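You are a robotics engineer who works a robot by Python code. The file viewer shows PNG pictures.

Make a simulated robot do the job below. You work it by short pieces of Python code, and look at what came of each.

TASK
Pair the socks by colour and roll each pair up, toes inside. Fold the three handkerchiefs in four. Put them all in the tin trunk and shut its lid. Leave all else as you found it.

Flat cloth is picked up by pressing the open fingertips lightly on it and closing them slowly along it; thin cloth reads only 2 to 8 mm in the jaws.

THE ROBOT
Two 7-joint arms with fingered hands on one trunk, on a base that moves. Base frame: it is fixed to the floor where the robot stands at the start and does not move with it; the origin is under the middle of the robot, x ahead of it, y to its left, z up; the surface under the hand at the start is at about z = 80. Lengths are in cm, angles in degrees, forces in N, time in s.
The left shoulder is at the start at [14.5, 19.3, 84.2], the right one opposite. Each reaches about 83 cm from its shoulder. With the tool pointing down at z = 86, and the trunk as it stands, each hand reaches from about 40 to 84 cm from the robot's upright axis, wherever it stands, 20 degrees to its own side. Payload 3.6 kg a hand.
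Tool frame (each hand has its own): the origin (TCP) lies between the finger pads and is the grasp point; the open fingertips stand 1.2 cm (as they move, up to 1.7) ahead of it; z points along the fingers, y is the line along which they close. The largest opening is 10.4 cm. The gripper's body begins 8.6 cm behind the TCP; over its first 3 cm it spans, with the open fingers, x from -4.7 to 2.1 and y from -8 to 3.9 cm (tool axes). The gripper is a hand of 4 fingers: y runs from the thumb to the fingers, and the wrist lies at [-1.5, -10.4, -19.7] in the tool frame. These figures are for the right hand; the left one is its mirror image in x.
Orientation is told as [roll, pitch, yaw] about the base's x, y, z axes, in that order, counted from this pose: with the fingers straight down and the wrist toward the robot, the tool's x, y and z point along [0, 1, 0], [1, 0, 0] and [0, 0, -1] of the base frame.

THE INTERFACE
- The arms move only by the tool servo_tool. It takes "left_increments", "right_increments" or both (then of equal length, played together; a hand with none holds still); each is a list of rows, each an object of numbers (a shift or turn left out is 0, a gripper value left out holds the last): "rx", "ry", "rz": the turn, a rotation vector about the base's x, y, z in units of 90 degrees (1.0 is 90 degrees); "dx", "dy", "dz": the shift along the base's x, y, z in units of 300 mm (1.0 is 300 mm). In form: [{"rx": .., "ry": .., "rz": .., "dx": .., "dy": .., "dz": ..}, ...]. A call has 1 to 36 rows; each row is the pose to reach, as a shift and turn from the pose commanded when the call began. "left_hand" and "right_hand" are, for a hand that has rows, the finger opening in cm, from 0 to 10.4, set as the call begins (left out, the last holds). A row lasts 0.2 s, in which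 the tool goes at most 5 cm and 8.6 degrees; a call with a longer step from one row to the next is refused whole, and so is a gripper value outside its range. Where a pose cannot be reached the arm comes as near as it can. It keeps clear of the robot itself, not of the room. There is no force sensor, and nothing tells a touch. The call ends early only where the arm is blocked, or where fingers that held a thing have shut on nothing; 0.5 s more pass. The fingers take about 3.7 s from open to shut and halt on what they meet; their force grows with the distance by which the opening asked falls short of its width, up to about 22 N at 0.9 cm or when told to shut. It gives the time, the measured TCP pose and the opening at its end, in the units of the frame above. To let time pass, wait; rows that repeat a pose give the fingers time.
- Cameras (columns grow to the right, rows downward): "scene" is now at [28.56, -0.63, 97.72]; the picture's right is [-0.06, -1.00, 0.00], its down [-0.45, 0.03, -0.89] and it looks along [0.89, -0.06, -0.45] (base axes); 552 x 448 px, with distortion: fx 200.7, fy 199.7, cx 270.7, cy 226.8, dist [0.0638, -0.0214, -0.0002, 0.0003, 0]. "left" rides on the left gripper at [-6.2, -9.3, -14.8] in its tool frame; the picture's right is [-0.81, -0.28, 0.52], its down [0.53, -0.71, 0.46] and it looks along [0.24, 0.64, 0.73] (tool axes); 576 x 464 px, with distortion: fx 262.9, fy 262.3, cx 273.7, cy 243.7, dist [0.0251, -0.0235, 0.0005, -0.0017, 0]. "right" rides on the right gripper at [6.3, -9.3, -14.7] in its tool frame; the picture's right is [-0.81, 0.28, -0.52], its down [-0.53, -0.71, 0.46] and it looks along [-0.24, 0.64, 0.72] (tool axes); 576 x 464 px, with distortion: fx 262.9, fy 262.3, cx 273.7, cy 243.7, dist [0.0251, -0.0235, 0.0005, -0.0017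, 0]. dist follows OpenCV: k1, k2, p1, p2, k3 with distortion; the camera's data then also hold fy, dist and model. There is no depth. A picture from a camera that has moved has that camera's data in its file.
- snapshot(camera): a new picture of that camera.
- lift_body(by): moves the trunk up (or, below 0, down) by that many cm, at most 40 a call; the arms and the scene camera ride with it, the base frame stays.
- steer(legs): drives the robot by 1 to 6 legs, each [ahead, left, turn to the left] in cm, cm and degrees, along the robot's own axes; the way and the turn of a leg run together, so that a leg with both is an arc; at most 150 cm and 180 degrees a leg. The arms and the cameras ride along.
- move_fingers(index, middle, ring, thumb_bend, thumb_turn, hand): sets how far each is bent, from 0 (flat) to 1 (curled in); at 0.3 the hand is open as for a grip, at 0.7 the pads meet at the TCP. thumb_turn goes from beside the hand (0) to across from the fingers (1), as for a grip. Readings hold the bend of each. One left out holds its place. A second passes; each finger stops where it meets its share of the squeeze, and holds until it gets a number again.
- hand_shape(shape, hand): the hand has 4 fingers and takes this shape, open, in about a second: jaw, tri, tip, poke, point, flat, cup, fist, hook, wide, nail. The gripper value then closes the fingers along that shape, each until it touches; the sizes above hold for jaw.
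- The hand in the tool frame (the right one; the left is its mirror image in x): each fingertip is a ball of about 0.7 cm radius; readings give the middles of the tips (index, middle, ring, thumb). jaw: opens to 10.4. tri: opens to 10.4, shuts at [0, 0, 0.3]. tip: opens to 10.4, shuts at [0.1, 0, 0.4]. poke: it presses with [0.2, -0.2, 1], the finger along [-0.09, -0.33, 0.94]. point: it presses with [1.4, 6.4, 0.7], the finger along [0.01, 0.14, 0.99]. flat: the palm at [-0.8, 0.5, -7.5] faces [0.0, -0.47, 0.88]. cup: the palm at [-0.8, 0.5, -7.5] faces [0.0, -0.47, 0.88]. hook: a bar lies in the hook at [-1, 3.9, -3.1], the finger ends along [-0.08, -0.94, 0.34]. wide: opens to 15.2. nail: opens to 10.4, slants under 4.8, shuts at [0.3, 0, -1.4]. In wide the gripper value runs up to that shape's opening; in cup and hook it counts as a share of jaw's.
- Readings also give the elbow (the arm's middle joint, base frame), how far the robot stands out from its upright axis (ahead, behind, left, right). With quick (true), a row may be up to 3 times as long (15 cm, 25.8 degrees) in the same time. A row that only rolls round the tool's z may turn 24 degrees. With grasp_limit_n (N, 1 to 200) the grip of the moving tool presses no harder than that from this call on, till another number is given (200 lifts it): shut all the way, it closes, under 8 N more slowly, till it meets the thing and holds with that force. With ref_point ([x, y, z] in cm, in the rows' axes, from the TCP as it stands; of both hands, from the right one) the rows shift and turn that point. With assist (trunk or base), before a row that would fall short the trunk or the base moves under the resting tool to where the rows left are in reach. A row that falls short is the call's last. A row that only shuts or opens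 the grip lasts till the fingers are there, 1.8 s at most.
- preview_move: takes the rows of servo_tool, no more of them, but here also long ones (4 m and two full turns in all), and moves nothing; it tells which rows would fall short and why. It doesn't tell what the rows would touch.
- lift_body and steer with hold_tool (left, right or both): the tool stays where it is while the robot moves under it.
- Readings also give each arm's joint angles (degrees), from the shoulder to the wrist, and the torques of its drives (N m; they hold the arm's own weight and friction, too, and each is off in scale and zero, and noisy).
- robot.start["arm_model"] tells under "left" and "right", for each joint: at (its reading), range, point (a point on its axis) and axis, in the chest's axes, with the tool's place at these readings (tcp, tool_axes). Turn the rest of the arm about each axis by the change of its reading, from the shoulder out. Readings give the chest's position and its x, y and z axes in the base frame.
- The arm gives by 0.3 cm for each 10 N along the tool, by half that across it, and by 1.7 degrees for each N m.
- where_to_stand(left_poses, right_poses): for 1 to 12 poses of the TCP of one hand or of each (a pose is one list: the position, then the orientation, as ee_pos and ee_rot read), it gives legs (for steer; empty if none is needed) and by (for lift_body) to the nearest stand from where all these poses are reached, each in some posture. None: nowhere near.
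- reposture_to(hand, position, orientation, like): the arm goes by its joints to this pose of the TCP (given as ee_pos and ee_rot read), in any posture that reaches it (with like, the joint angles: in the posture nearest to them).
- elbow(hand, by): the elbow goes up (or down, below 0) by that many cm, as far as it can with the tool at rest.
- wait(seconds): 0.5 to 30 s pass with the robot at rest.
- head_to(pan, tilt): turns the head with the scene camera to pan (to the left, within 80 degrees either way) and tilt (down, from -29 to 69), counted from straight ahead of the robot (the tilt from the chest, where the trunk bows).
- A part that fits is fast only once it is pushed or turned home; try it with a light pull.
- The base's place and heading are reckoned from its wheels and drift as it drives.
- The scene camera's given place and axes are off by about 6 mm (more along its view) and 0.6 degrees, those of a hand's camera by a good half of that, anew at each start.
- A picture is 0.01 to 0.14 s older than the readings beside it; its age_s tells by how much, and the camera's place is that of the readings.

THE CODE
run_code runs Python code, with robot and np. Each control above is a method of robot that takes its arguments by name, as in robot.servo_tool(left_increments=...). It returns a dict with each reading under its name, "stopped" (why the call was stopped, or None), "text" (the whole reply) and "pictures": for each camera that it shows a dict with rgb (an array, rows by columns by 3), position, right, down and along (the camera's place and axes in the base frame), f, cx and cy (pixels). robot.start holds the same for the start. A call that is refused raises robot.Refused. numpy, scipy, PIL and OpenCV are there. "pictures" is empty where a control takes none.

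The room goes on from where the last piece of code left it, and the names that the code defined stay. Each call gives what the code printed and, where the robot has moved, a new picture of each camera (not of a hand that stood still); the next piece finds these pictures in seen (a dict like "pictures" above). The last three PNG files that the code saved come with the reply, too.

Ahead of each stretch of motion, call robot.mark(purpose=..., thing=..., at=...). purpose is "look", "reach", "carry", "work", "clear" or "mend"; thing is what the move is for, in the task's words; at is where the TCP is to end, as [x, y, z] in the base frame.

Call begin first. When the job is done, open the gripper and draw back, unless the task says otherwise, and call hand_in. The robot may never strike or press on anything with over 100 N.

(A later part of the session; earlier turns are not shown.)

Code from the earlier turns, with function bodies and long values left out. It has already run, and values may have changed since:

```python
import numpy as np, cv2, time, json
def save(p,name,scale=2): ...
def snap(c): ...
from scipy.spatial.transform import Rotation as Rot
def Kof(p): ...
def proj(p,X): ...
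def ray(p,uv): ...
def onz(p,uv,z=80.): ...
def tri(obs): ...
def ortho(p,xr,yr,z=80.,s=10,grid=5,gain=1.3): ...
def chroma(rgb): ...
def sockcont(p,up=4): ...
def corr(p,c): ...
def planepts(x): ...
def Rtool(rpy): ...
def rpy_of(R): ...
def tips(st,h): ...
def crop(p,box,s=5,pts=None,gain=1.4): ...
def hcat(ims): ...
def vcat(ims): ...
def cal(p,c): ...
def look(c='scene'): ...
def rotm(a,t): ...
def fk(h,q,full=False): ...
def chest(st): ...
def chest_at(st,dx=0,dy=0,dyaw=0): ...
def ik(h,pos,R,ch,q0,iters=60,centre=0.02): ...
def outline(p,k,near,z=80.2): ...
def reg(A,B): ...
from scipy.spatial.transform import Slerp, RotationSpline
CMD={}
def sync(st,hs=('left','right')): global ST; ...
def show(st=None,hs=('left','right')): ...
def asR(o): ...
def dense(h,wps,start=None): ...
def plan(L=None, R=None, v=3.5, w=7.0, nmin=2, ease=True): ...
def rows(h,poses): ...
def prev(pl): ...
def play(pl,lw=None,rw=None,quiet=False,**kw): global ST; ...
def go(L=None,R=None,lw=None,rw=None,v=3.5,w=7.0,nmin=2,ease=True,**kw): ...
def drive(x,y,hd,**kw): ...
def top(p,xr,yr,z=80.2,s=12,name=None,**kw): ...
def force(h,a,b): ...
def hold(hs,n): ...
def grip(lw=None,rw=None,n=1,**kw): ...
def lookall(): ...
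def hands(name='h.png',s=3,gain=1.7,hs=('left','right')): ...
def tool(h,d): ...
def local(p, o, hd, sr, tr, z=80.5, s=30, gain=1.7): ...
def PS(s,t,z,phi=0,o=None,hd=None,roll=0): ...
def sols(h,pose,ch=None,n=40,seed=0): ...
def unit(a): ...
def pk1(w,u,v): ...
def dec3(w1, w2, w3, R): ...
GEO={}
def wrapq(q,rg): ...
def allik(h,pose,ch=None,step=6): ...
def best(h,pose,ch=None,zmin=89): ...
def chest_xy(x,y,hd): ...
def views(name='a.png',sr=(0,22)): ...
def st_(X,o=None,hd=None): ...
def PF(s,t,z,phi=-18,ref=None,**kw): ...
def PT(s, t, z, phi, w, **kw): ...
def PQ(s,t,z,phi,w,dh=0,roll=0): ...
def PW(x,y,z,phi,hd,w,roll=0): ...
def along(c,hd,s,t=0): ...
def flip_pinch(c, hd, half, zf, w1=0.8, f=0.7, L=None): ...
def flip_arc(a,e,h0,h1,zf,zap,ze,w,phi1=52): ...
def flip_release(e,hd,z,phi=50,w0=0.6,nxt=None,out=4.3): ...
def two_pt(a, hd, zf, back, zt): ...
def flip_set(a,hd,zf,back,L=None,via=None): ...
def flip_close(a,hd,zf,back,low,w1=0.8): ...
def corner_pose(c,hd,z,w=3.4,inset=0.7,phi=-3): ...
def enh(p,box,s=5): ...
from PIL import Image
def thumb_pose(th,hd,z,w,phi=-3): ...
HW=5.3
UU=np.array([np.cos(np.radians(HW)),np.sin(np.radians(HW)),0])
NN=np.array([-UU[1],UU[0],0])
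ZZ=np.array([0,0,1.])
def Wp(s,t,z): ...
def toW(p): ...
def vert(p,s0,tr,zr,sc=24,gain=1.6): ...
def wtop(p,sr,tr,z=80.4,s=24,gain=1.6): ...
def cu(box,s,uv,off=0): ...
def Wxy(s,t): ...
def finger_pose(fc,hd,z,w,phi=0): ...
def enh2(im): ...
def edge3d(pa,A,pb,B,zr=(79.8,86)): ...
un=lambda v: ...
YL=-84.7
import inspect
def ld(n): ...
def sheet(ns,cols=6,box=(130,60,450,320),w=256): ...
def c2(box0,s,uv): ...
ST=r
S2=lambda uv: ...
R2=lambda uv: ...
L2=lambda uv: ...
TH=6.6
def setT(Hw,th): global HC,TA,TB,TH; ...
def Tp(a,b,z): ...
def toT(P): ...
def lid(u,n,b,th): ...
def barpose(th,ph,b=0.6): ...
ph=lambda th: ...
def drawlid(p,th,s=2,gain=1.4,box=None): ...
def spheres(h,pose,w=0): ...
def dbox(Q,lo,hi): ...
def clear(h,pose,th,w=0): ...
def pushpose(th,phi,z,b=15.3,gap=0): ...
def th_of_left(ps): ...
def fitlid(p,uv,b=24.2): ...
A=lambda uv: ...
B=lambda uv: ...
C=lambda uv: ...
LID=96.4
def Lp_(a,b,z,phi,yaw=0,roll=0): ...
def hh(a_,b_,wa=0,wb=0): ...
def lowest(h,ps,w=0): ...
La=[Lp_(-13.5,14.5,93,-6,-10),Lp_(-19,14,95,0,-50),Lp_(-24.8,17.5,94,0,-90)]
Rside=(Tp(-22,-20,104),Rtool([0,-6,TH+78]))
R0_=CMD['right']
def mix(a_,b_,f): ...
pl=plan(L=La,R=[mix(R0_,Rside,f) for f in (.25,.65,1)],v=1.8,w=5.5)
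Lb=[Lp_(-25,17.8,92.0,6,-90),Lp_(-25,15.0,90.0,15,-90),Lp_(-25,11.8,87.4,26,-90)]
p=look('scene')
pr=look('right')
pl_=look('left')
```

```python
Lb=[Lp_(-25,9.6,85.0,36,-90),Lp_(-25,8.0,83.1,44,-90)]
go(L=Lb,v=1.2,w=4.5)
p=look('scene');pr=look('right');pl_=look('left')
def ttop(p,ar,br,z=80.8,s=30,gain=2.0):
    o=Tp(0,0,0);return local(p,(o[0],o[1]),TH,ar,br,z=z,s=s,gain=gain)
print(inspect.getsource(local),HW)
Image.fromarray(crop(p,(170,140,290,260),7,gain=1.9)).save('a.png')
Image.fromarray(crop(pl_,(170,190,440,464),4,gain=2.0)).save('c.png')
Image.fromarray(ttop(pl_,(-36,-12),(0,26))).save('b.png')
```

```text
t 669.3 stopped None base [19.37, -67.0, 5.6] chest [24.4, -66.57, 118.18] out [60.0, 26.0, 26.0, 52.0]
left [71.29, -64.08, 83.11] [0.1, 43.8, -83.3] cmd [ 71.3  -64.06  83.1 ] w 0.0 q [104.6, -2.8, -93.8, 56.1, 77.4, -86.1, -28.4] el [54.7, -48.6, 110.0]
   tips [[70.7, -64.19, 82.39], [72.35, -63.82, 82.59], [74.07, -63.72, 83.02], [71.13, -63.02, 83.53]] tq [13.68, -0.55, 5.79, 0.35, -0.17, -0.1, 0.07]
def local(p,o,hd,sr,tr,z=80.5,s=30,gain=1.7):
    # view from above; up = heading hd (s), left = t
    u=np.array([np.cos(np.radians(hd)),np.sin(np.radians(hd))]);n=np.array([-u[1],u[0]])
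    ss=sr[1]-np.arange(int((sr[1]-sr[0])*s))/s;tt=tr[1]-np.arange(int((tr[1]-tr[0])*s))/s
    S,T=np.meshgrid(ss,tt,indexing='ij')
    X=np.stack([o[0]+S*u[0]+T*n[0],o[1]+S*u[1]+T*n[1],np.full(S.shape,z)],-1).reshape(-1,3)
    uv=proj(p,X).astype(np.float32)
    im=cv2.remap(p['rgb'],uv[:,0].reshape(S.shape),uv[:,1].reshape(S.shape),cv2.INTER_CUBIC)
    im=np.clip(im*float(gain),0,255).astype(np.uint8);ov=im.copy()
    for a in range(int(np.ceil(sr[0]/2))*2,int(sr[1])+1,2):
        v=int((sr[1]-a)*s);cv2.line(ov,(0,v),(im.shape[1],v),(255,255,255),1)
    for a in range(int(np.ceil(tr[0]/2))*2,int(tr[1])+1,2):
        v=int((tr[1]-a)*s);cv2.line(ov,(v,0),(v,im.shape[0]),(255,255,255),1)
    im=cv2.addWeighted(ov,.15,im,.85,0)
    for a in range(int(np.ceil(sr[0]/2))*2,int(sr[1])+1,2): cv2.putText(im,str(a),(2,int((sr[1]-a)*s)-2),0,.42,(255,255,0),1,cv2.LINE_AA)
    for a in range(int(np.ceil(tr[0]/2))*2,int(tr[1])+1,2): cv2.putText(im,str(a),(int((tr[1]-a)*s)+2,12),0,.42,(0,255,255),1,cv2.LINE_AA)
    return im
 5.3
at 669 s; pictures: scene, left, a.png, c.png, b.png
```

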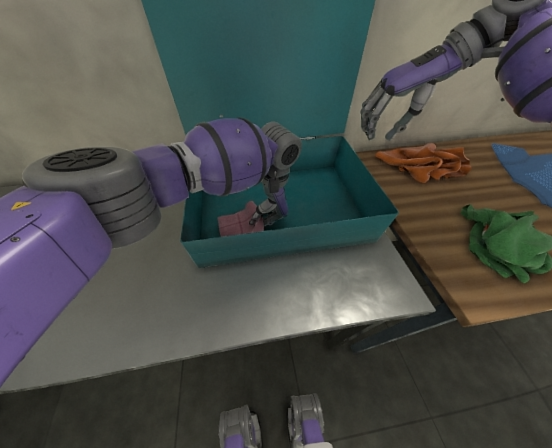

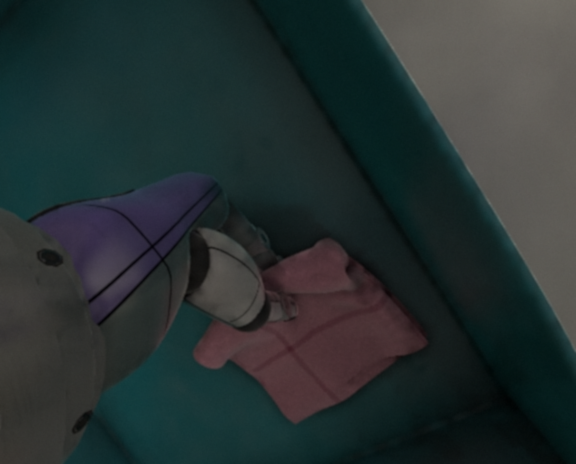

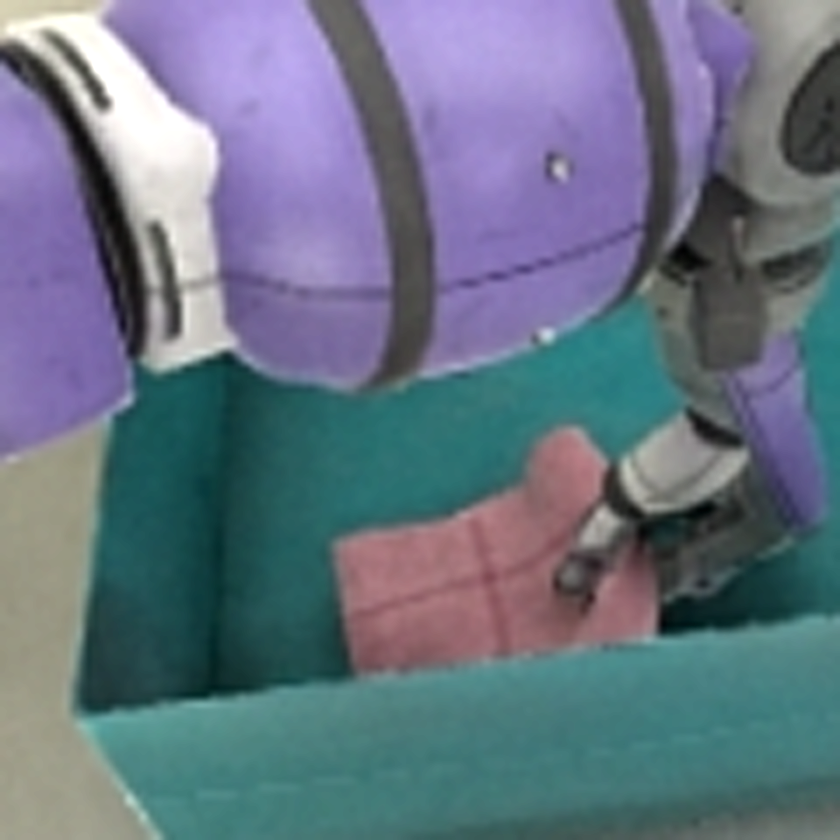

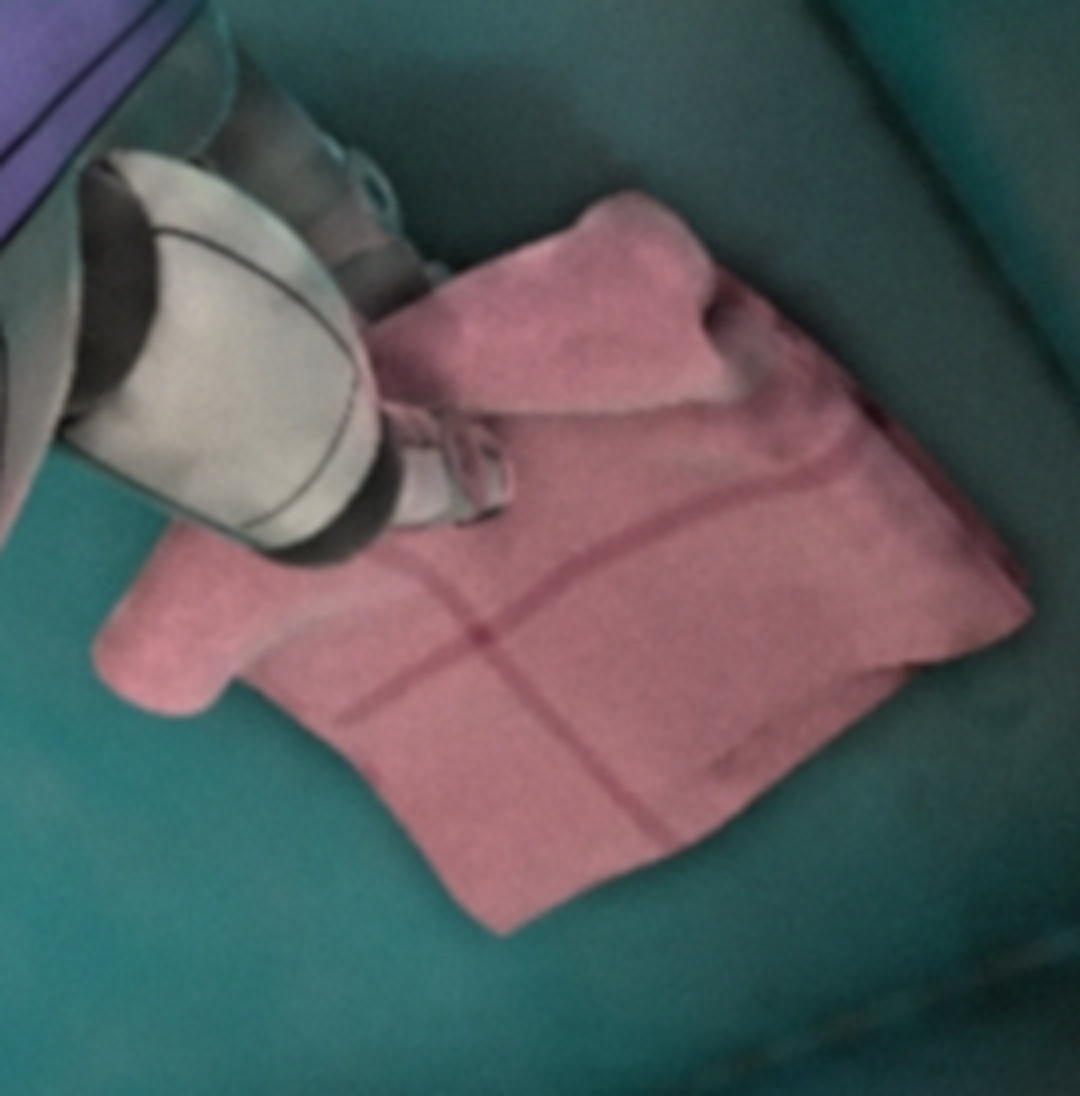

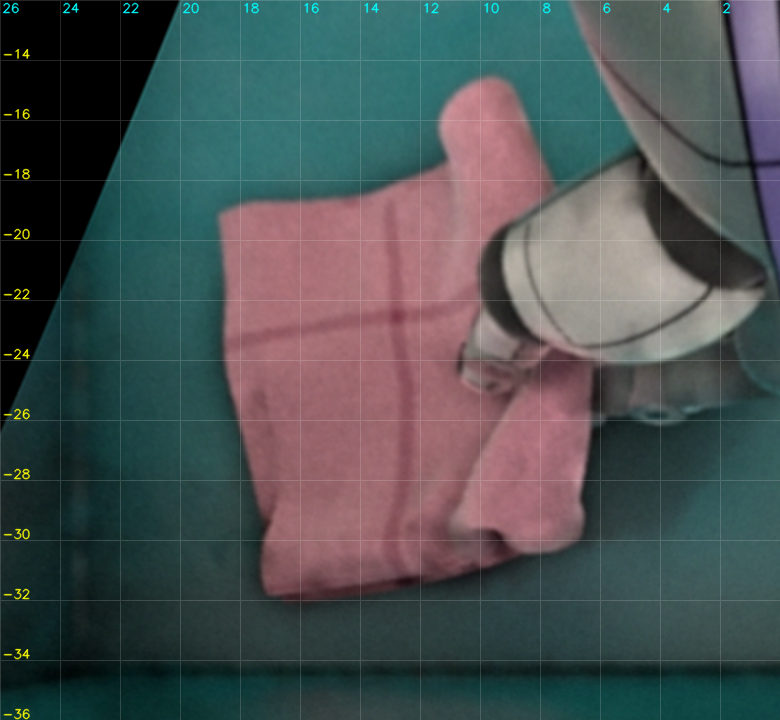

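```python
e=Lp_(-25,3.4,83.2,38,-90)
robot.mark(purpose='clear',thing='pink handkerchief',at=e[0].round(1).tolist())
play(plan(L=[Lp_(-25,7.7,83.25,44,-90)],nmin=5,ease=False),lw=3.0,grasp_limit_n=200,quiet=True)
pa=look('left')
go(L=[e],v=0.9,w=3)
p=look('scene');pr=look('right');pl_=look('left')
Image.fromarray(crop(p,(190,170,290,250),9,gain=1.9)).save('a.png')
Image.fromarray(hcat([crop(pa,(170,190,440,464),3,gain=2.0),crop(pl_,(200,190,470,464),3,gain=2.0)])).save('c.png')
Image.fromarray(crop(pr,(140,80,310,230),6,gain=2.2)).save('b.png')
```

```text
t 673.3 stopped None base [19.37, -67.0, 5.6] chest [24.4, -66.54, 118.18] out [60.0, 26.0, 26.0, 52.0]
left [71.78, -68.67, 83.18] [0.1, 38.0, -83.2] cmd [ 71.83 -68.63  83.2 ] w 2.97 q [103.6, -7.7, -90.6, 50.3, 77.7, -82.9, -30.0] el [54.4, -51.3, 109.7]
   tips [[71.34, -70.24, 81.58], [73.05, -70.04, 81.56], [74.69, -70.13, 81.74], [71.53, -66.69, 84.32]] tq [13.18, -1.0, 5.33, 0.6, 0.01, -0.02, 0.0]
at 673 s; pictures: scene, left, a.png, c.png, b.png
```

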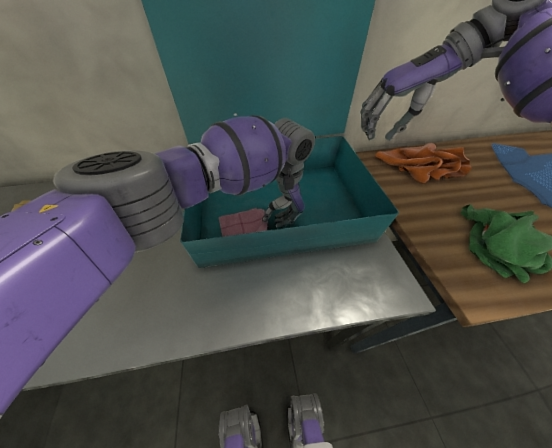

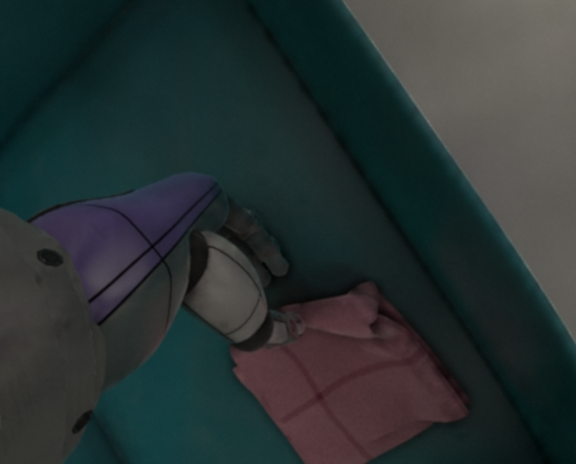

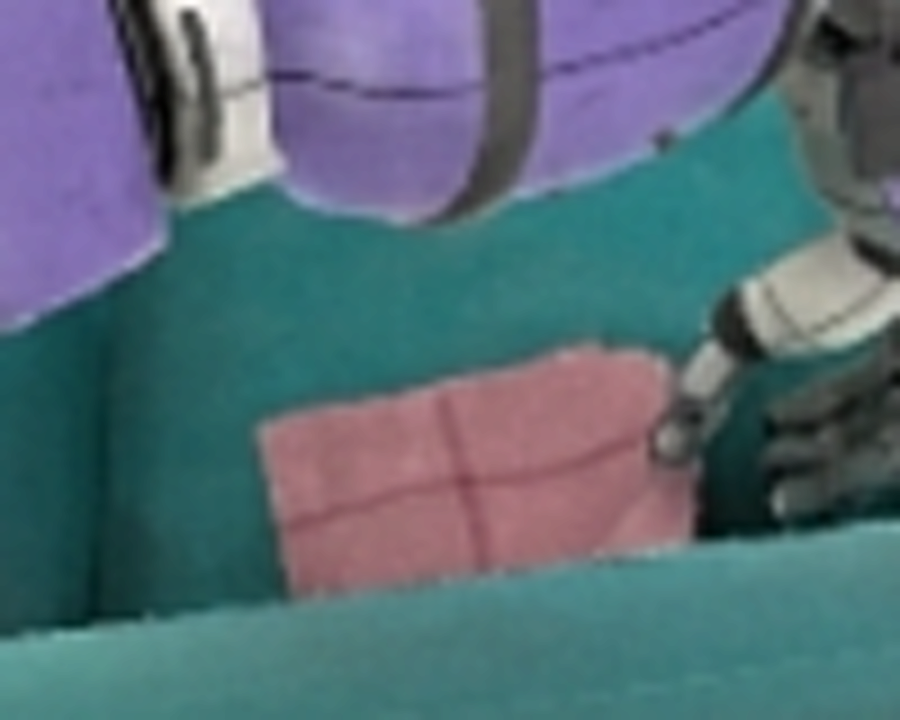

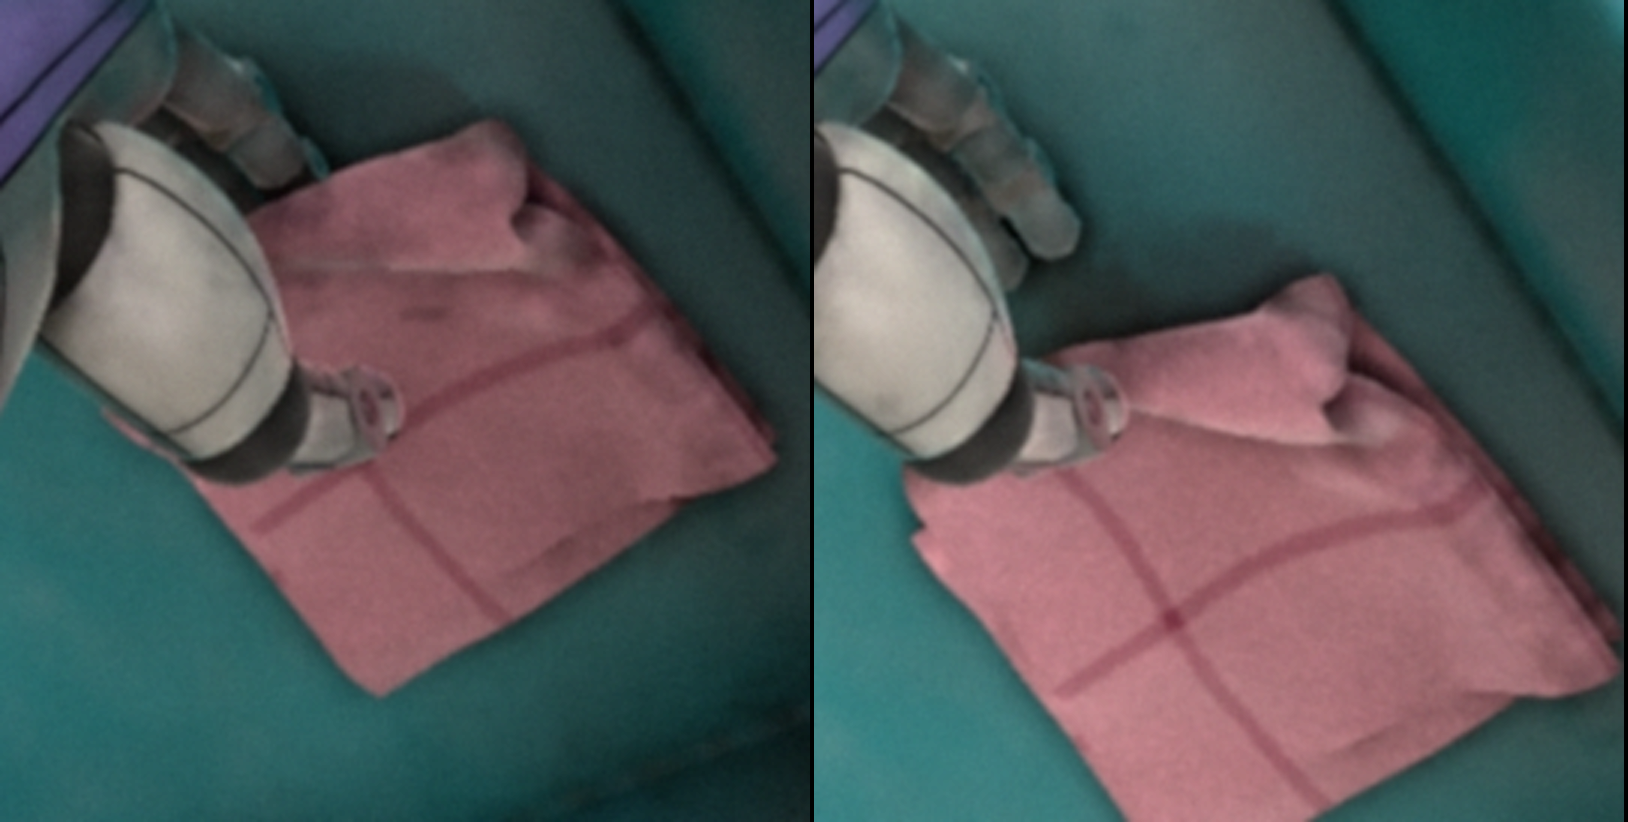

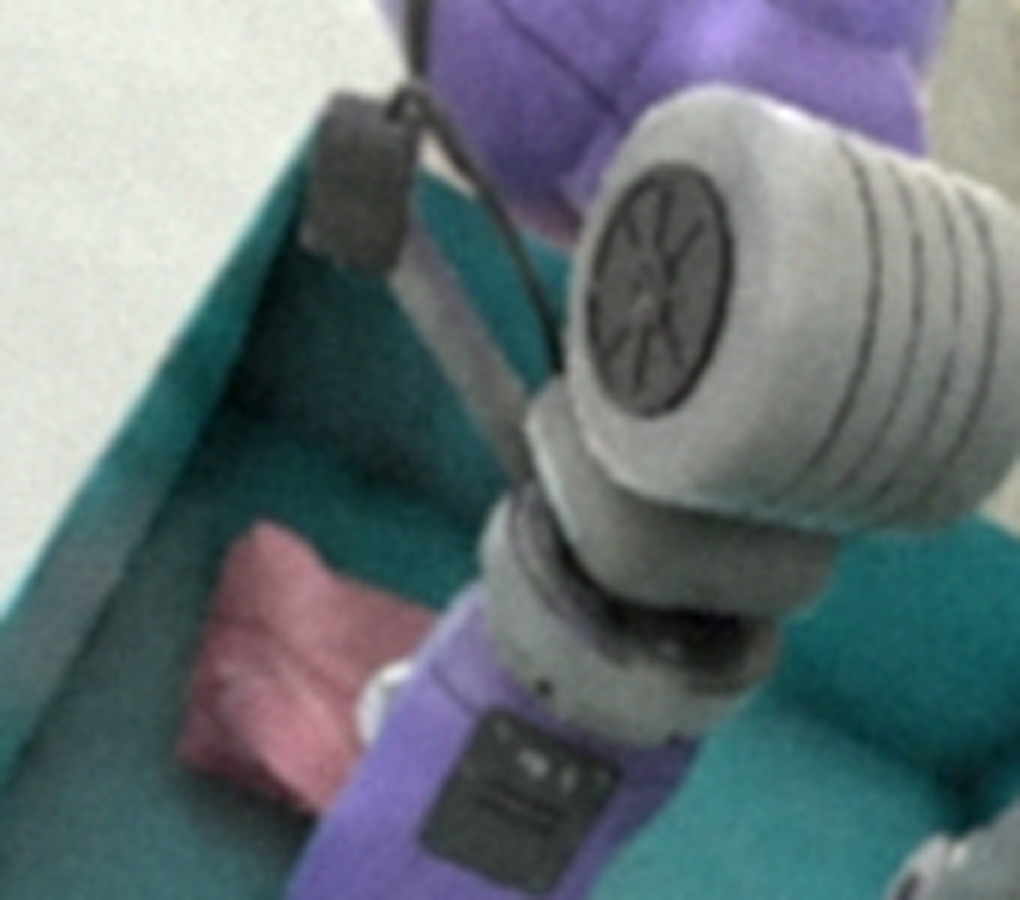

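```python
for uv in [(672,692),(708,700)]: print('leg foot',toW(onz(p,[cu((0,0),2,uv)],0)[0]).round(1))
def Rp_(a,b,z,phi=0,yaw=80): return Lp_(a,b,z,phi,yaw)
layL=lambda a,db=0:[Lp_(a,17.8+db,94,0,-90),Lp_(a,15+db,90,15,-90),Lp_(a,11.8+db,87.4,26,-90),Lp_(a,8+db,83.1,44,-90),Lp_(a,3.4+db,83.2,38,-90)]
def wdist(h,pose,ch):
    c,Rc=ch;g=GEO[h];Rt=Rc.T@pose[1];return np.linalg.norm(Rc.T@(pose[0]-c)+Rt@g['wt']-g['S'])
for bs,bt,hd in [(21,-73,0),(21,-73,-12),(22,-74,-20),(22,-76,-15),(20,-72,-25),(22,-72,-30)]:
    b=Wp(bs,bt,0);ch=chest_xy(b[0],b[1],5.3+hd);out=[]
    for nm,h,ps in [('BL','left',layL(-9.5)),('FM','left',layL(-25.5,-15)),('rollB','right',[Rp_(-9.5,-14,82)]),('rollF','right',[Rp_(-25,-14,82),Rp_(-25,-14,100)])]:
        r_=[best(h,q,ch) for q in ps];out.append((nm,[None if o is None else round(o[2]) for o in r_],round(max(wdist(h,q,ch) for q in ps),1)))
    print(bs,bt,hd,out)
```

```text
leg foot [  41. -106.    0.]
leg foot [  38.  -114.8    0. ]
21 -73 0 [('BL', [42, 47, 37, 9, None], np.float64(61.0)), ('FM', [58, 43, 30, 7, 2], np.float64(57.1)), ('rollB', [50], np.float64(56.3)), ('rollF', [60, 47], np.float64(42.1))]
21 -73 -12 [('BL', [44, 48, 45, 37, 34], np.float64(56.9)), ('FM', [58, 49, 44, 25, 21], np.float64(53.2)), ('rollB', [30], np.float64(60.1)), ('rollF', [59, 47], np.float64(45.6))]
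22 -74 -20 [('BL', [46, 47, 45, 35, 40], np.float64(52.9)), ('FM', [60, 48, 43, 35, 34], np.float64(49.2)), ('rollB', [None], np.float64(61.7)), ('rollF', [56, 44], np.float64(47.1))]
22 -76 -15 [('BL', [45, 47, 45, 36, 40], np.float64(53.8)), ('FM', [57, 48, 43, 34, 31], np.float64(49.4)), ('rollB', [27], np.float64(59.7)), ('rollF', [58, 46], np.float64(45.1))]
20 -72 -25 [('BL', [44, 45, 43, 39, 39], np.float64(53.8)), ('FM', [61, 51, 46, 37, 36], np.float64(50.2)), ('rollB', [None], np.float64(65.6)), ('rollF', [47, 41], np.float64(51.0))]
22 -72 -30 [('BL', [47, 45, 43, 36, 39], np.float64(50.4)), ('FM', [60, 51, 46, 37, 38], np.float64(47.2)), ('rollB', [None], np.float64(65.4)), ('rollF', [43, 43], np.float64(50.8))]
at 673 s; pictures: none, as the robot has not moved
```

```python
def rel(ds,dt,z):
    b=ST['robot x, y, heading'];w=toW(np.array([b[0],b[1],0]));return Wp(w[0]+ds,w[1]+dt,z)
Lw=[Lp_(-25,3.0,88,30,-90),Lp_(-26,8,97,14,-90),(rel(42,17,99),Rtool([0,0,YL]))]
Re=(rel(58,-13,100),Rtool([0,0,86]))
R0_=CMD['right']
pl=plan(L=Lw,R=[R0_,mix(R0_,Re,.3),Re],v=2.6,w=6)
print([clear('left',q,LID,3)['box'] for q in pl['left']],[hh(a_,b_,5,10) for a_,b_ in zip(pl['left'],pl['right'])])
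robot.mark(purpose='clear',thing='pink handkerchief',at=Lw[-1][0].round(1).tolist())
play(pl,lw=5,rw=10.4)
p=look('scene');pr=look('right');pl_=look('left')
Image.fromarray(ttop(pr,(-38,2),(-10,26),s=22)).save('a.png')
Image.fromarray(crop(pl_,(100,0,450,300),3,gain=1.9)).save('b.png')
Image.fromarray(crop(pr,(50,50,350,330),3,gain=1.9)).save('c.png')
```

```text
[7.1, 7.2, 7.5, 7.8, 7.8, 7.7, 8.0, 7.9, 7.5, 7.1, 6.7, 6.3, 6.0, 5.9, 5.8, 5.9, 6.0] [8.2, 9.0, 9.7, 9.8, 9.8, 9.9, 10.3, 11.2, 12.2, 13.5, 15.0, 16.5, 17.9, 19.4, 20.9, 22.0, 22.6]
t 677.1 stopped None base [19.37, -67.0, 5.6] chest [24.39, -66.54, 118.18] out [63.0, 26.0, 53.0, 43.0]
left [59.62, -46.14, 99.03] [0.2, 0.0, -84.7] cmd [ 59.62 -46.19  99.  ] w 4.77 q [95.8, 63.2, -60.0, 113.8, 110.0, -75.6, -43.4] el [37.2, -19.1, 112.5]
   tips [[59.31, -49.37, 98.66], [61.06, -49.22, 98.65], [62.57, -49.06, 99.04], [59.29, -42.82, 98.71]] tq [9.34, 2.42, 6.93, 0.47, 0.68, 0.16, 0.06]
right [78.26, -74.59, 100.0] [-0.1, 0.0, 86.0] cmd [ 78.32 -74.59 100.  ] w 10.21 q [97.8, 34.6, -49.2, 75.6, 92.7, -87.1, -45.4] el [55.5, -98.8, 109.8]
   tips [[78.05, -68.72, 99.66], [79.79, -68.75, 99.67], [81.5, -68.84, 99.93], [77.83, -80.57, 99.83]] tq [17.36, 1.61, 5.9, 2.91, 0.43, 0.51, 0.05]
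at 677 s; pictures: scene, right, left, a.png, b.png, c.png
```

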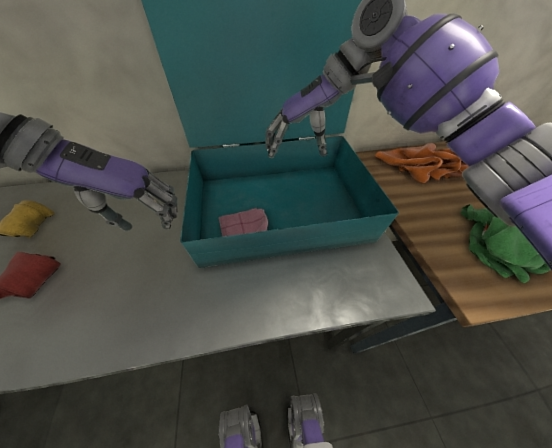

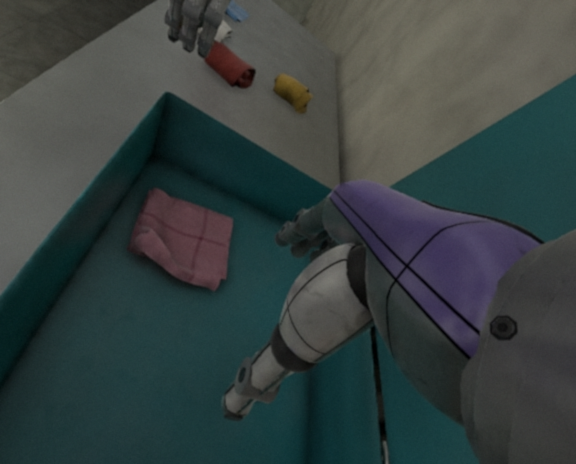

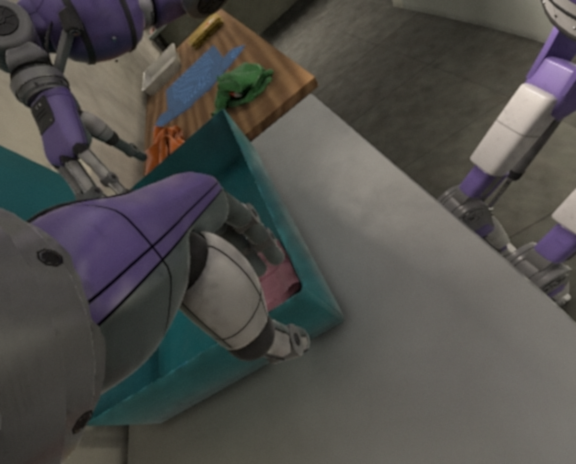

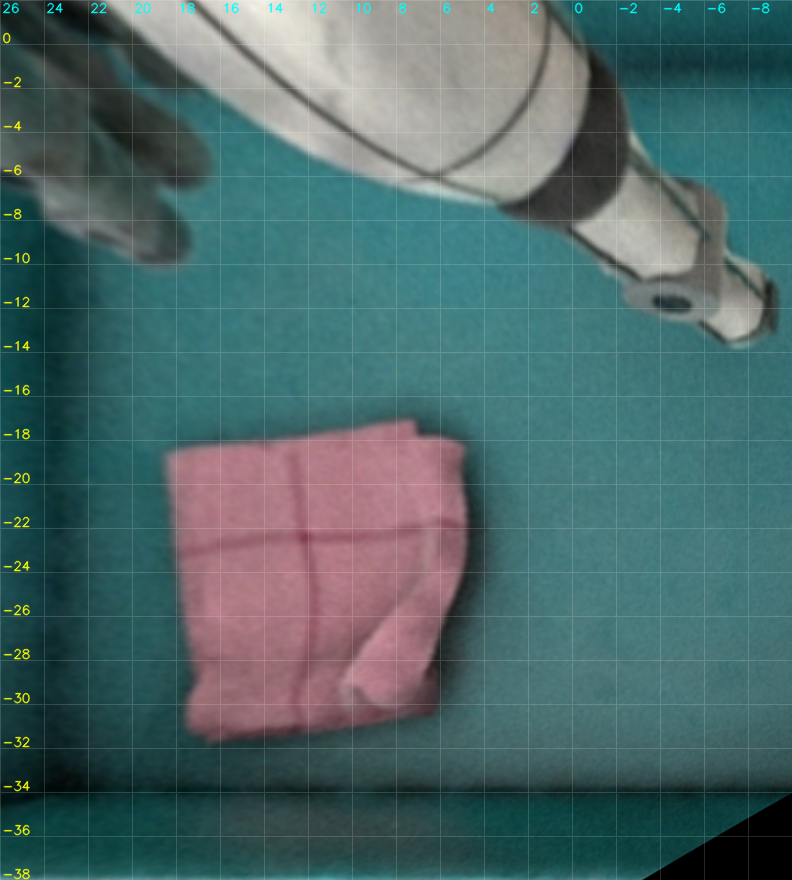

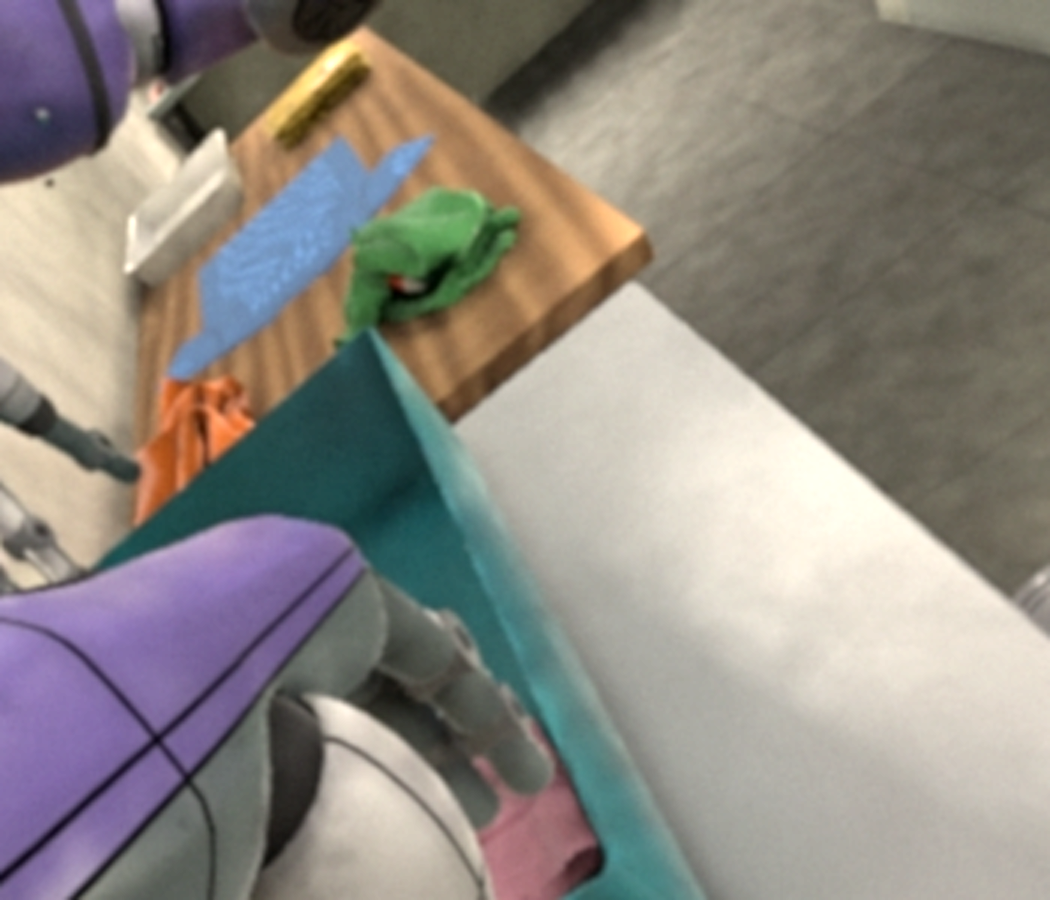

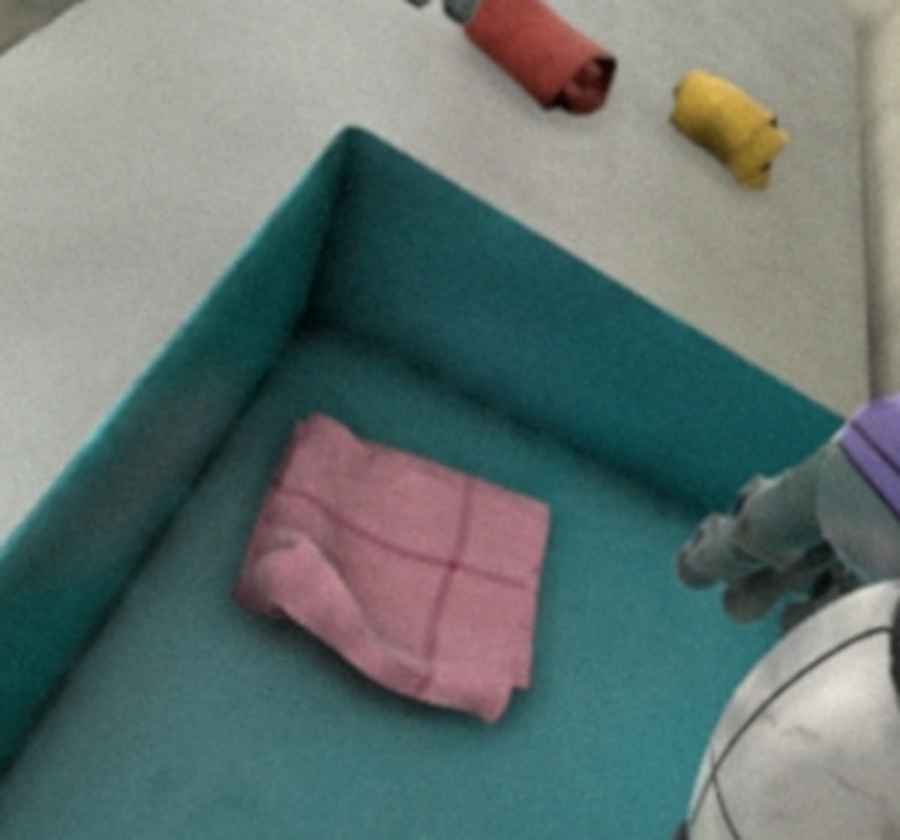

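```python
robot.mark(purpose='reach',thing='blue handkerchief',at=Wp(48,17,81.1).round(1).tolist())
b=Wp(17,3,0);drive(b[0],b[1],5.3)
r=robot.head_to(pan=0,tilt=62);ST=r
p=look('scene');pr=look('right');pl_=look('left')
Image.fromarray(wtop(p,(34,92),(-30,36),z=80.6,s=16)).save('a.png')
Image.fromarray(wtop(pl_,(36,60),(8,34),z=80.6,s=36)).save('b.png')
Image.fromarray(crop(pr,(50,150,400,464),3,gain=1.6)).save('c.png')
```

```text
t 683.9 stopped None base [17.06, 3.93, 5.0] chest [21.71, 3.95, 118.18] out [63.0, 26.0, 53.0, 43.0]
left [57.12, 24.0, 99.03] [0.1, 0.1, -85.3] cmd [57.12 24.   99.03] w 4.77 q [95.8, 63.1, -60.1, 113.7, 109.9, -75.7, -43.2] el [35.0, 51.3, 112.5]
   tips [[56.77, 20.77, 98.65], [58.53, 20.91, 98.65], [60.04, 21.05, 99.03], [56.83, 27.33, 98.72]] tq [9.33, 2.66, 7.16, 0.45, 0.63, 0.23, -0.01]
right [75.56, -4.63, 100.02] [-0.1, -0.1, 85.4] cmd [ 75.56  -4.63 100.02] w 10.21 q [97.8, 34.6, -49.1, 75.5, 92.7, -87.1, -45.5] el [52.5, -28.5, 109.9]
   tips [[75.41, 1.24, 99.69], [77.15, 1.19, 99.7], [78.86, 1.08, 99.97], [75.07, -10.61, 99.84]] tq [17.89, 1.06, 5.94, 2.69, 0.52, 0.45, 0.0]
at 685 s; pictures: scene, right, left, a.png, b.png, c.png
```

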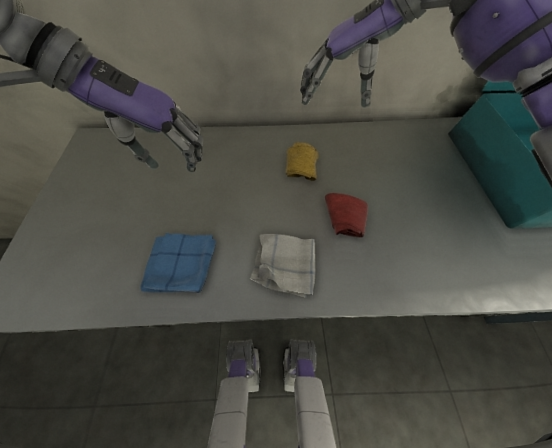

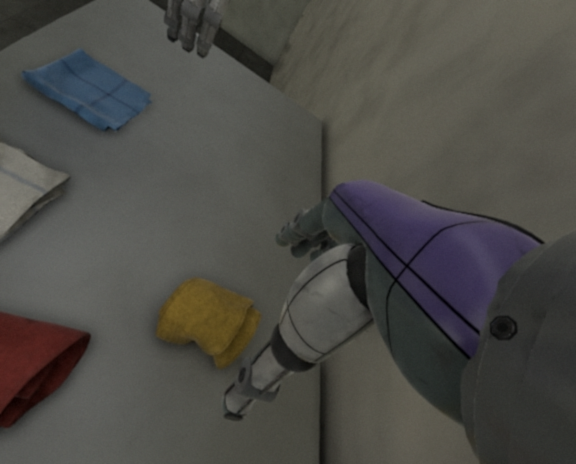

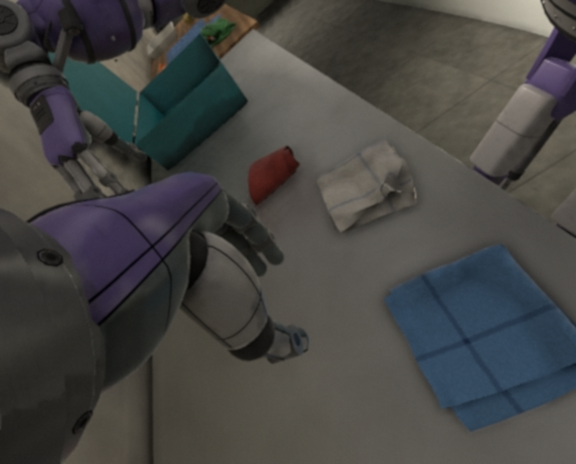

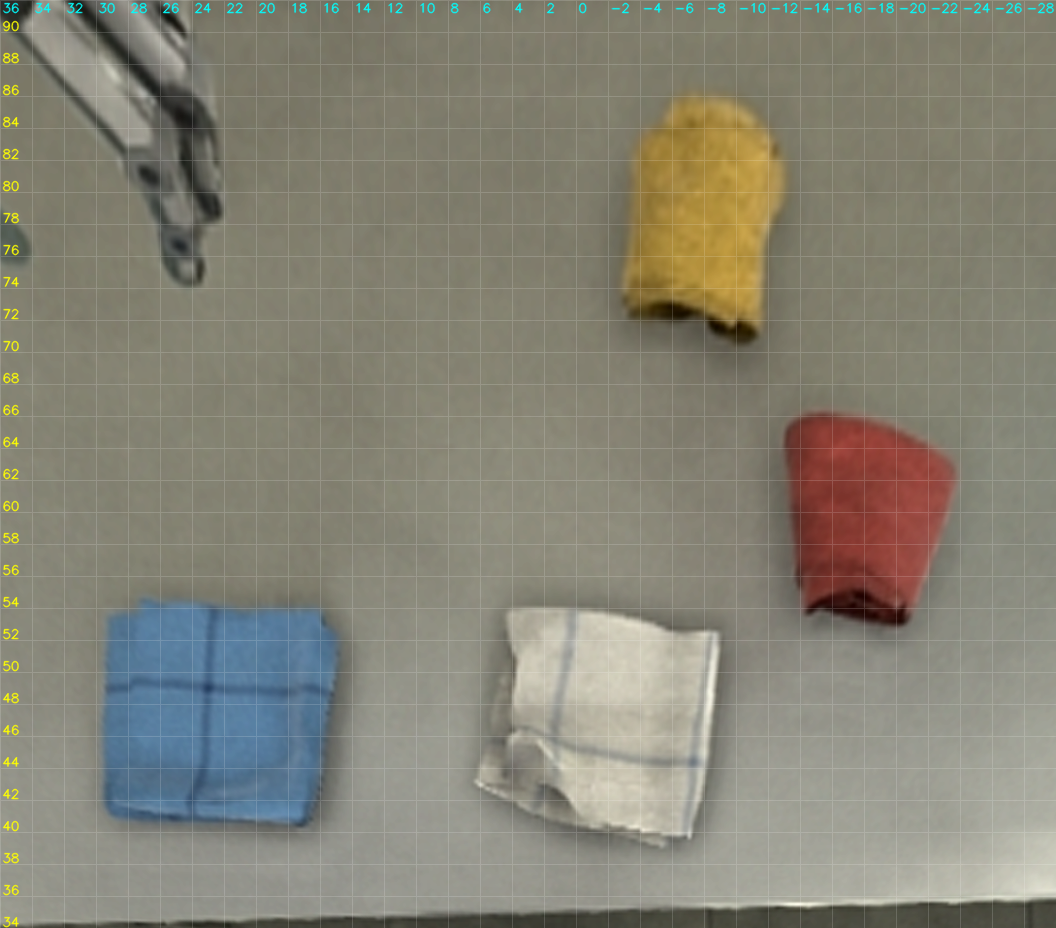

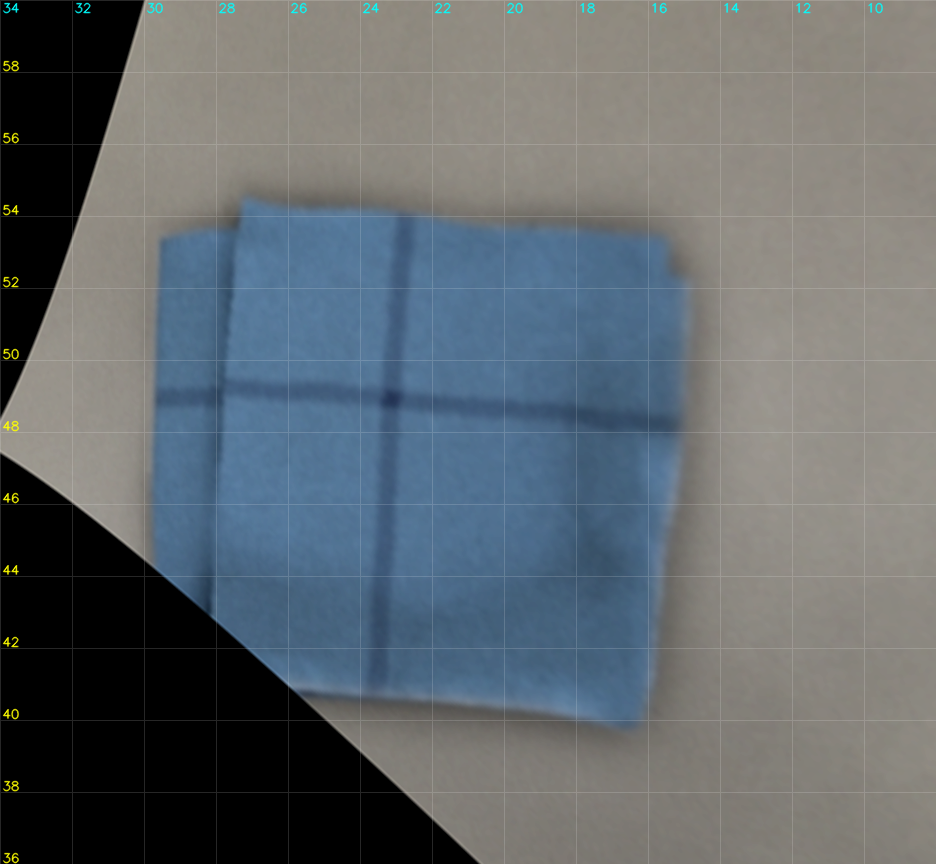

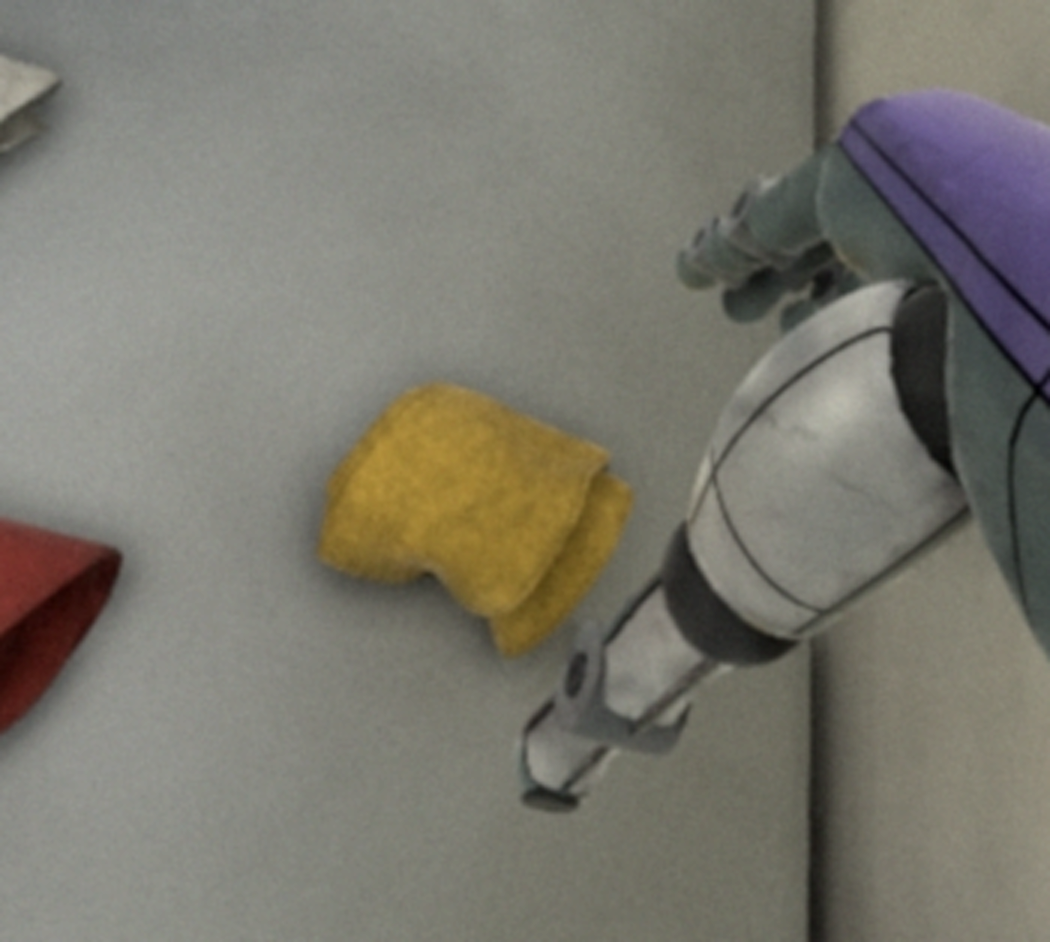

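```python
def mask_y(p):
    im=p['rgb'].astype(int);return (im[...,0]>im[...,2]+40)&(im[...,1]>im[...,2]+25)&(im[...,0]>im[...,1])
def mask_r(p):
    im=p['rgb'].astype(int);return (im[...,0]>im[...,1]*1.6+8)&(im[...,0]>im[...,2]*1.6+8)
def hull(cams,mf,sr,tr,zr=(80,87),st=.25):
    S,T,Z=np.meshgrid(np.arange(*sr,st),np.arange(*tr,st),np.arange(*zr,st),indexing='ij')
    X=(S[...,None]*UU+T[...,None]*NN+Z[...,None]*ZZ).reshape(-1,3);ok=np.ones(len(X),bool)
    for c in cams:
        m=cv2.morphologyEx(mf(c).astype(np.uint8),cv2.MORPH_CLOSE,np.ones((5,5),np.uint8));uv=proj(c,X).round().astype(int)
        ins=(uv[:,0]>=0)&(uv[:,1]>=0)&(uv[:,0]<m.shape[1])&(uv[:,1]<m.shape[0]);v=np.zeros(len(X),bool);v[ins]=m[uv[ins,1],uv[ins,0]]>0;ok&=v
    return np.stack([S.ravel(),T.ravel(),Z.ravel()],1)[ok]
V=hull([p,pr],mask_y,(66,90),(-18,2))
for z in (80.5,81.5,82.5,83.5):
    q=V[abs(V[:,2]-z)<.1];print(z,q[:,:2].min(0),q[:,:2].max(0),q[:,:2].mean(0).round(1))
for s_ in range(71,84,2):
    q=V[(abs(V[:,0]-s_)<.1)&(V[:,2]<83.5)&(V[:,2]>81)]
    if len(q): print('s',s_,q[:,1].min(),q[:,1].max())
Image.fromarray(hcat([wtop(p,(66,90),(-18,2),z=82,s=25),wtop(pr,(66,90),(-18,2),z=82,s=25)])).save('a.png')
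Image.fromarray(crop(pr,(10,35,170,145),7,gain=1.8)).save('b.png')
```

```text
80.5 [ 72.25 -12.25] [83.5  -3.25] [77.8 -7.2]
81.5 [ 71.  -12.5] [83.   -3.25] [77.  -7.4]
82.5 [ 70.5  -12.25] [82.5  -3.25] [76.4 -7.5]
83.5 [ 70. -12.] [82.   -3.75] [76.  -7.6]
s 71 -11.0 -5.25
s 73 -11.0 -3.25
s 75 -10.75 -3.25
s 77 -11.75 -3.75
s 79 -12.5 -3.75
s 81 -10.5 -3.75
s 83 -5.75 -5.0
at 685 s; pictures: a.png, b.png
```

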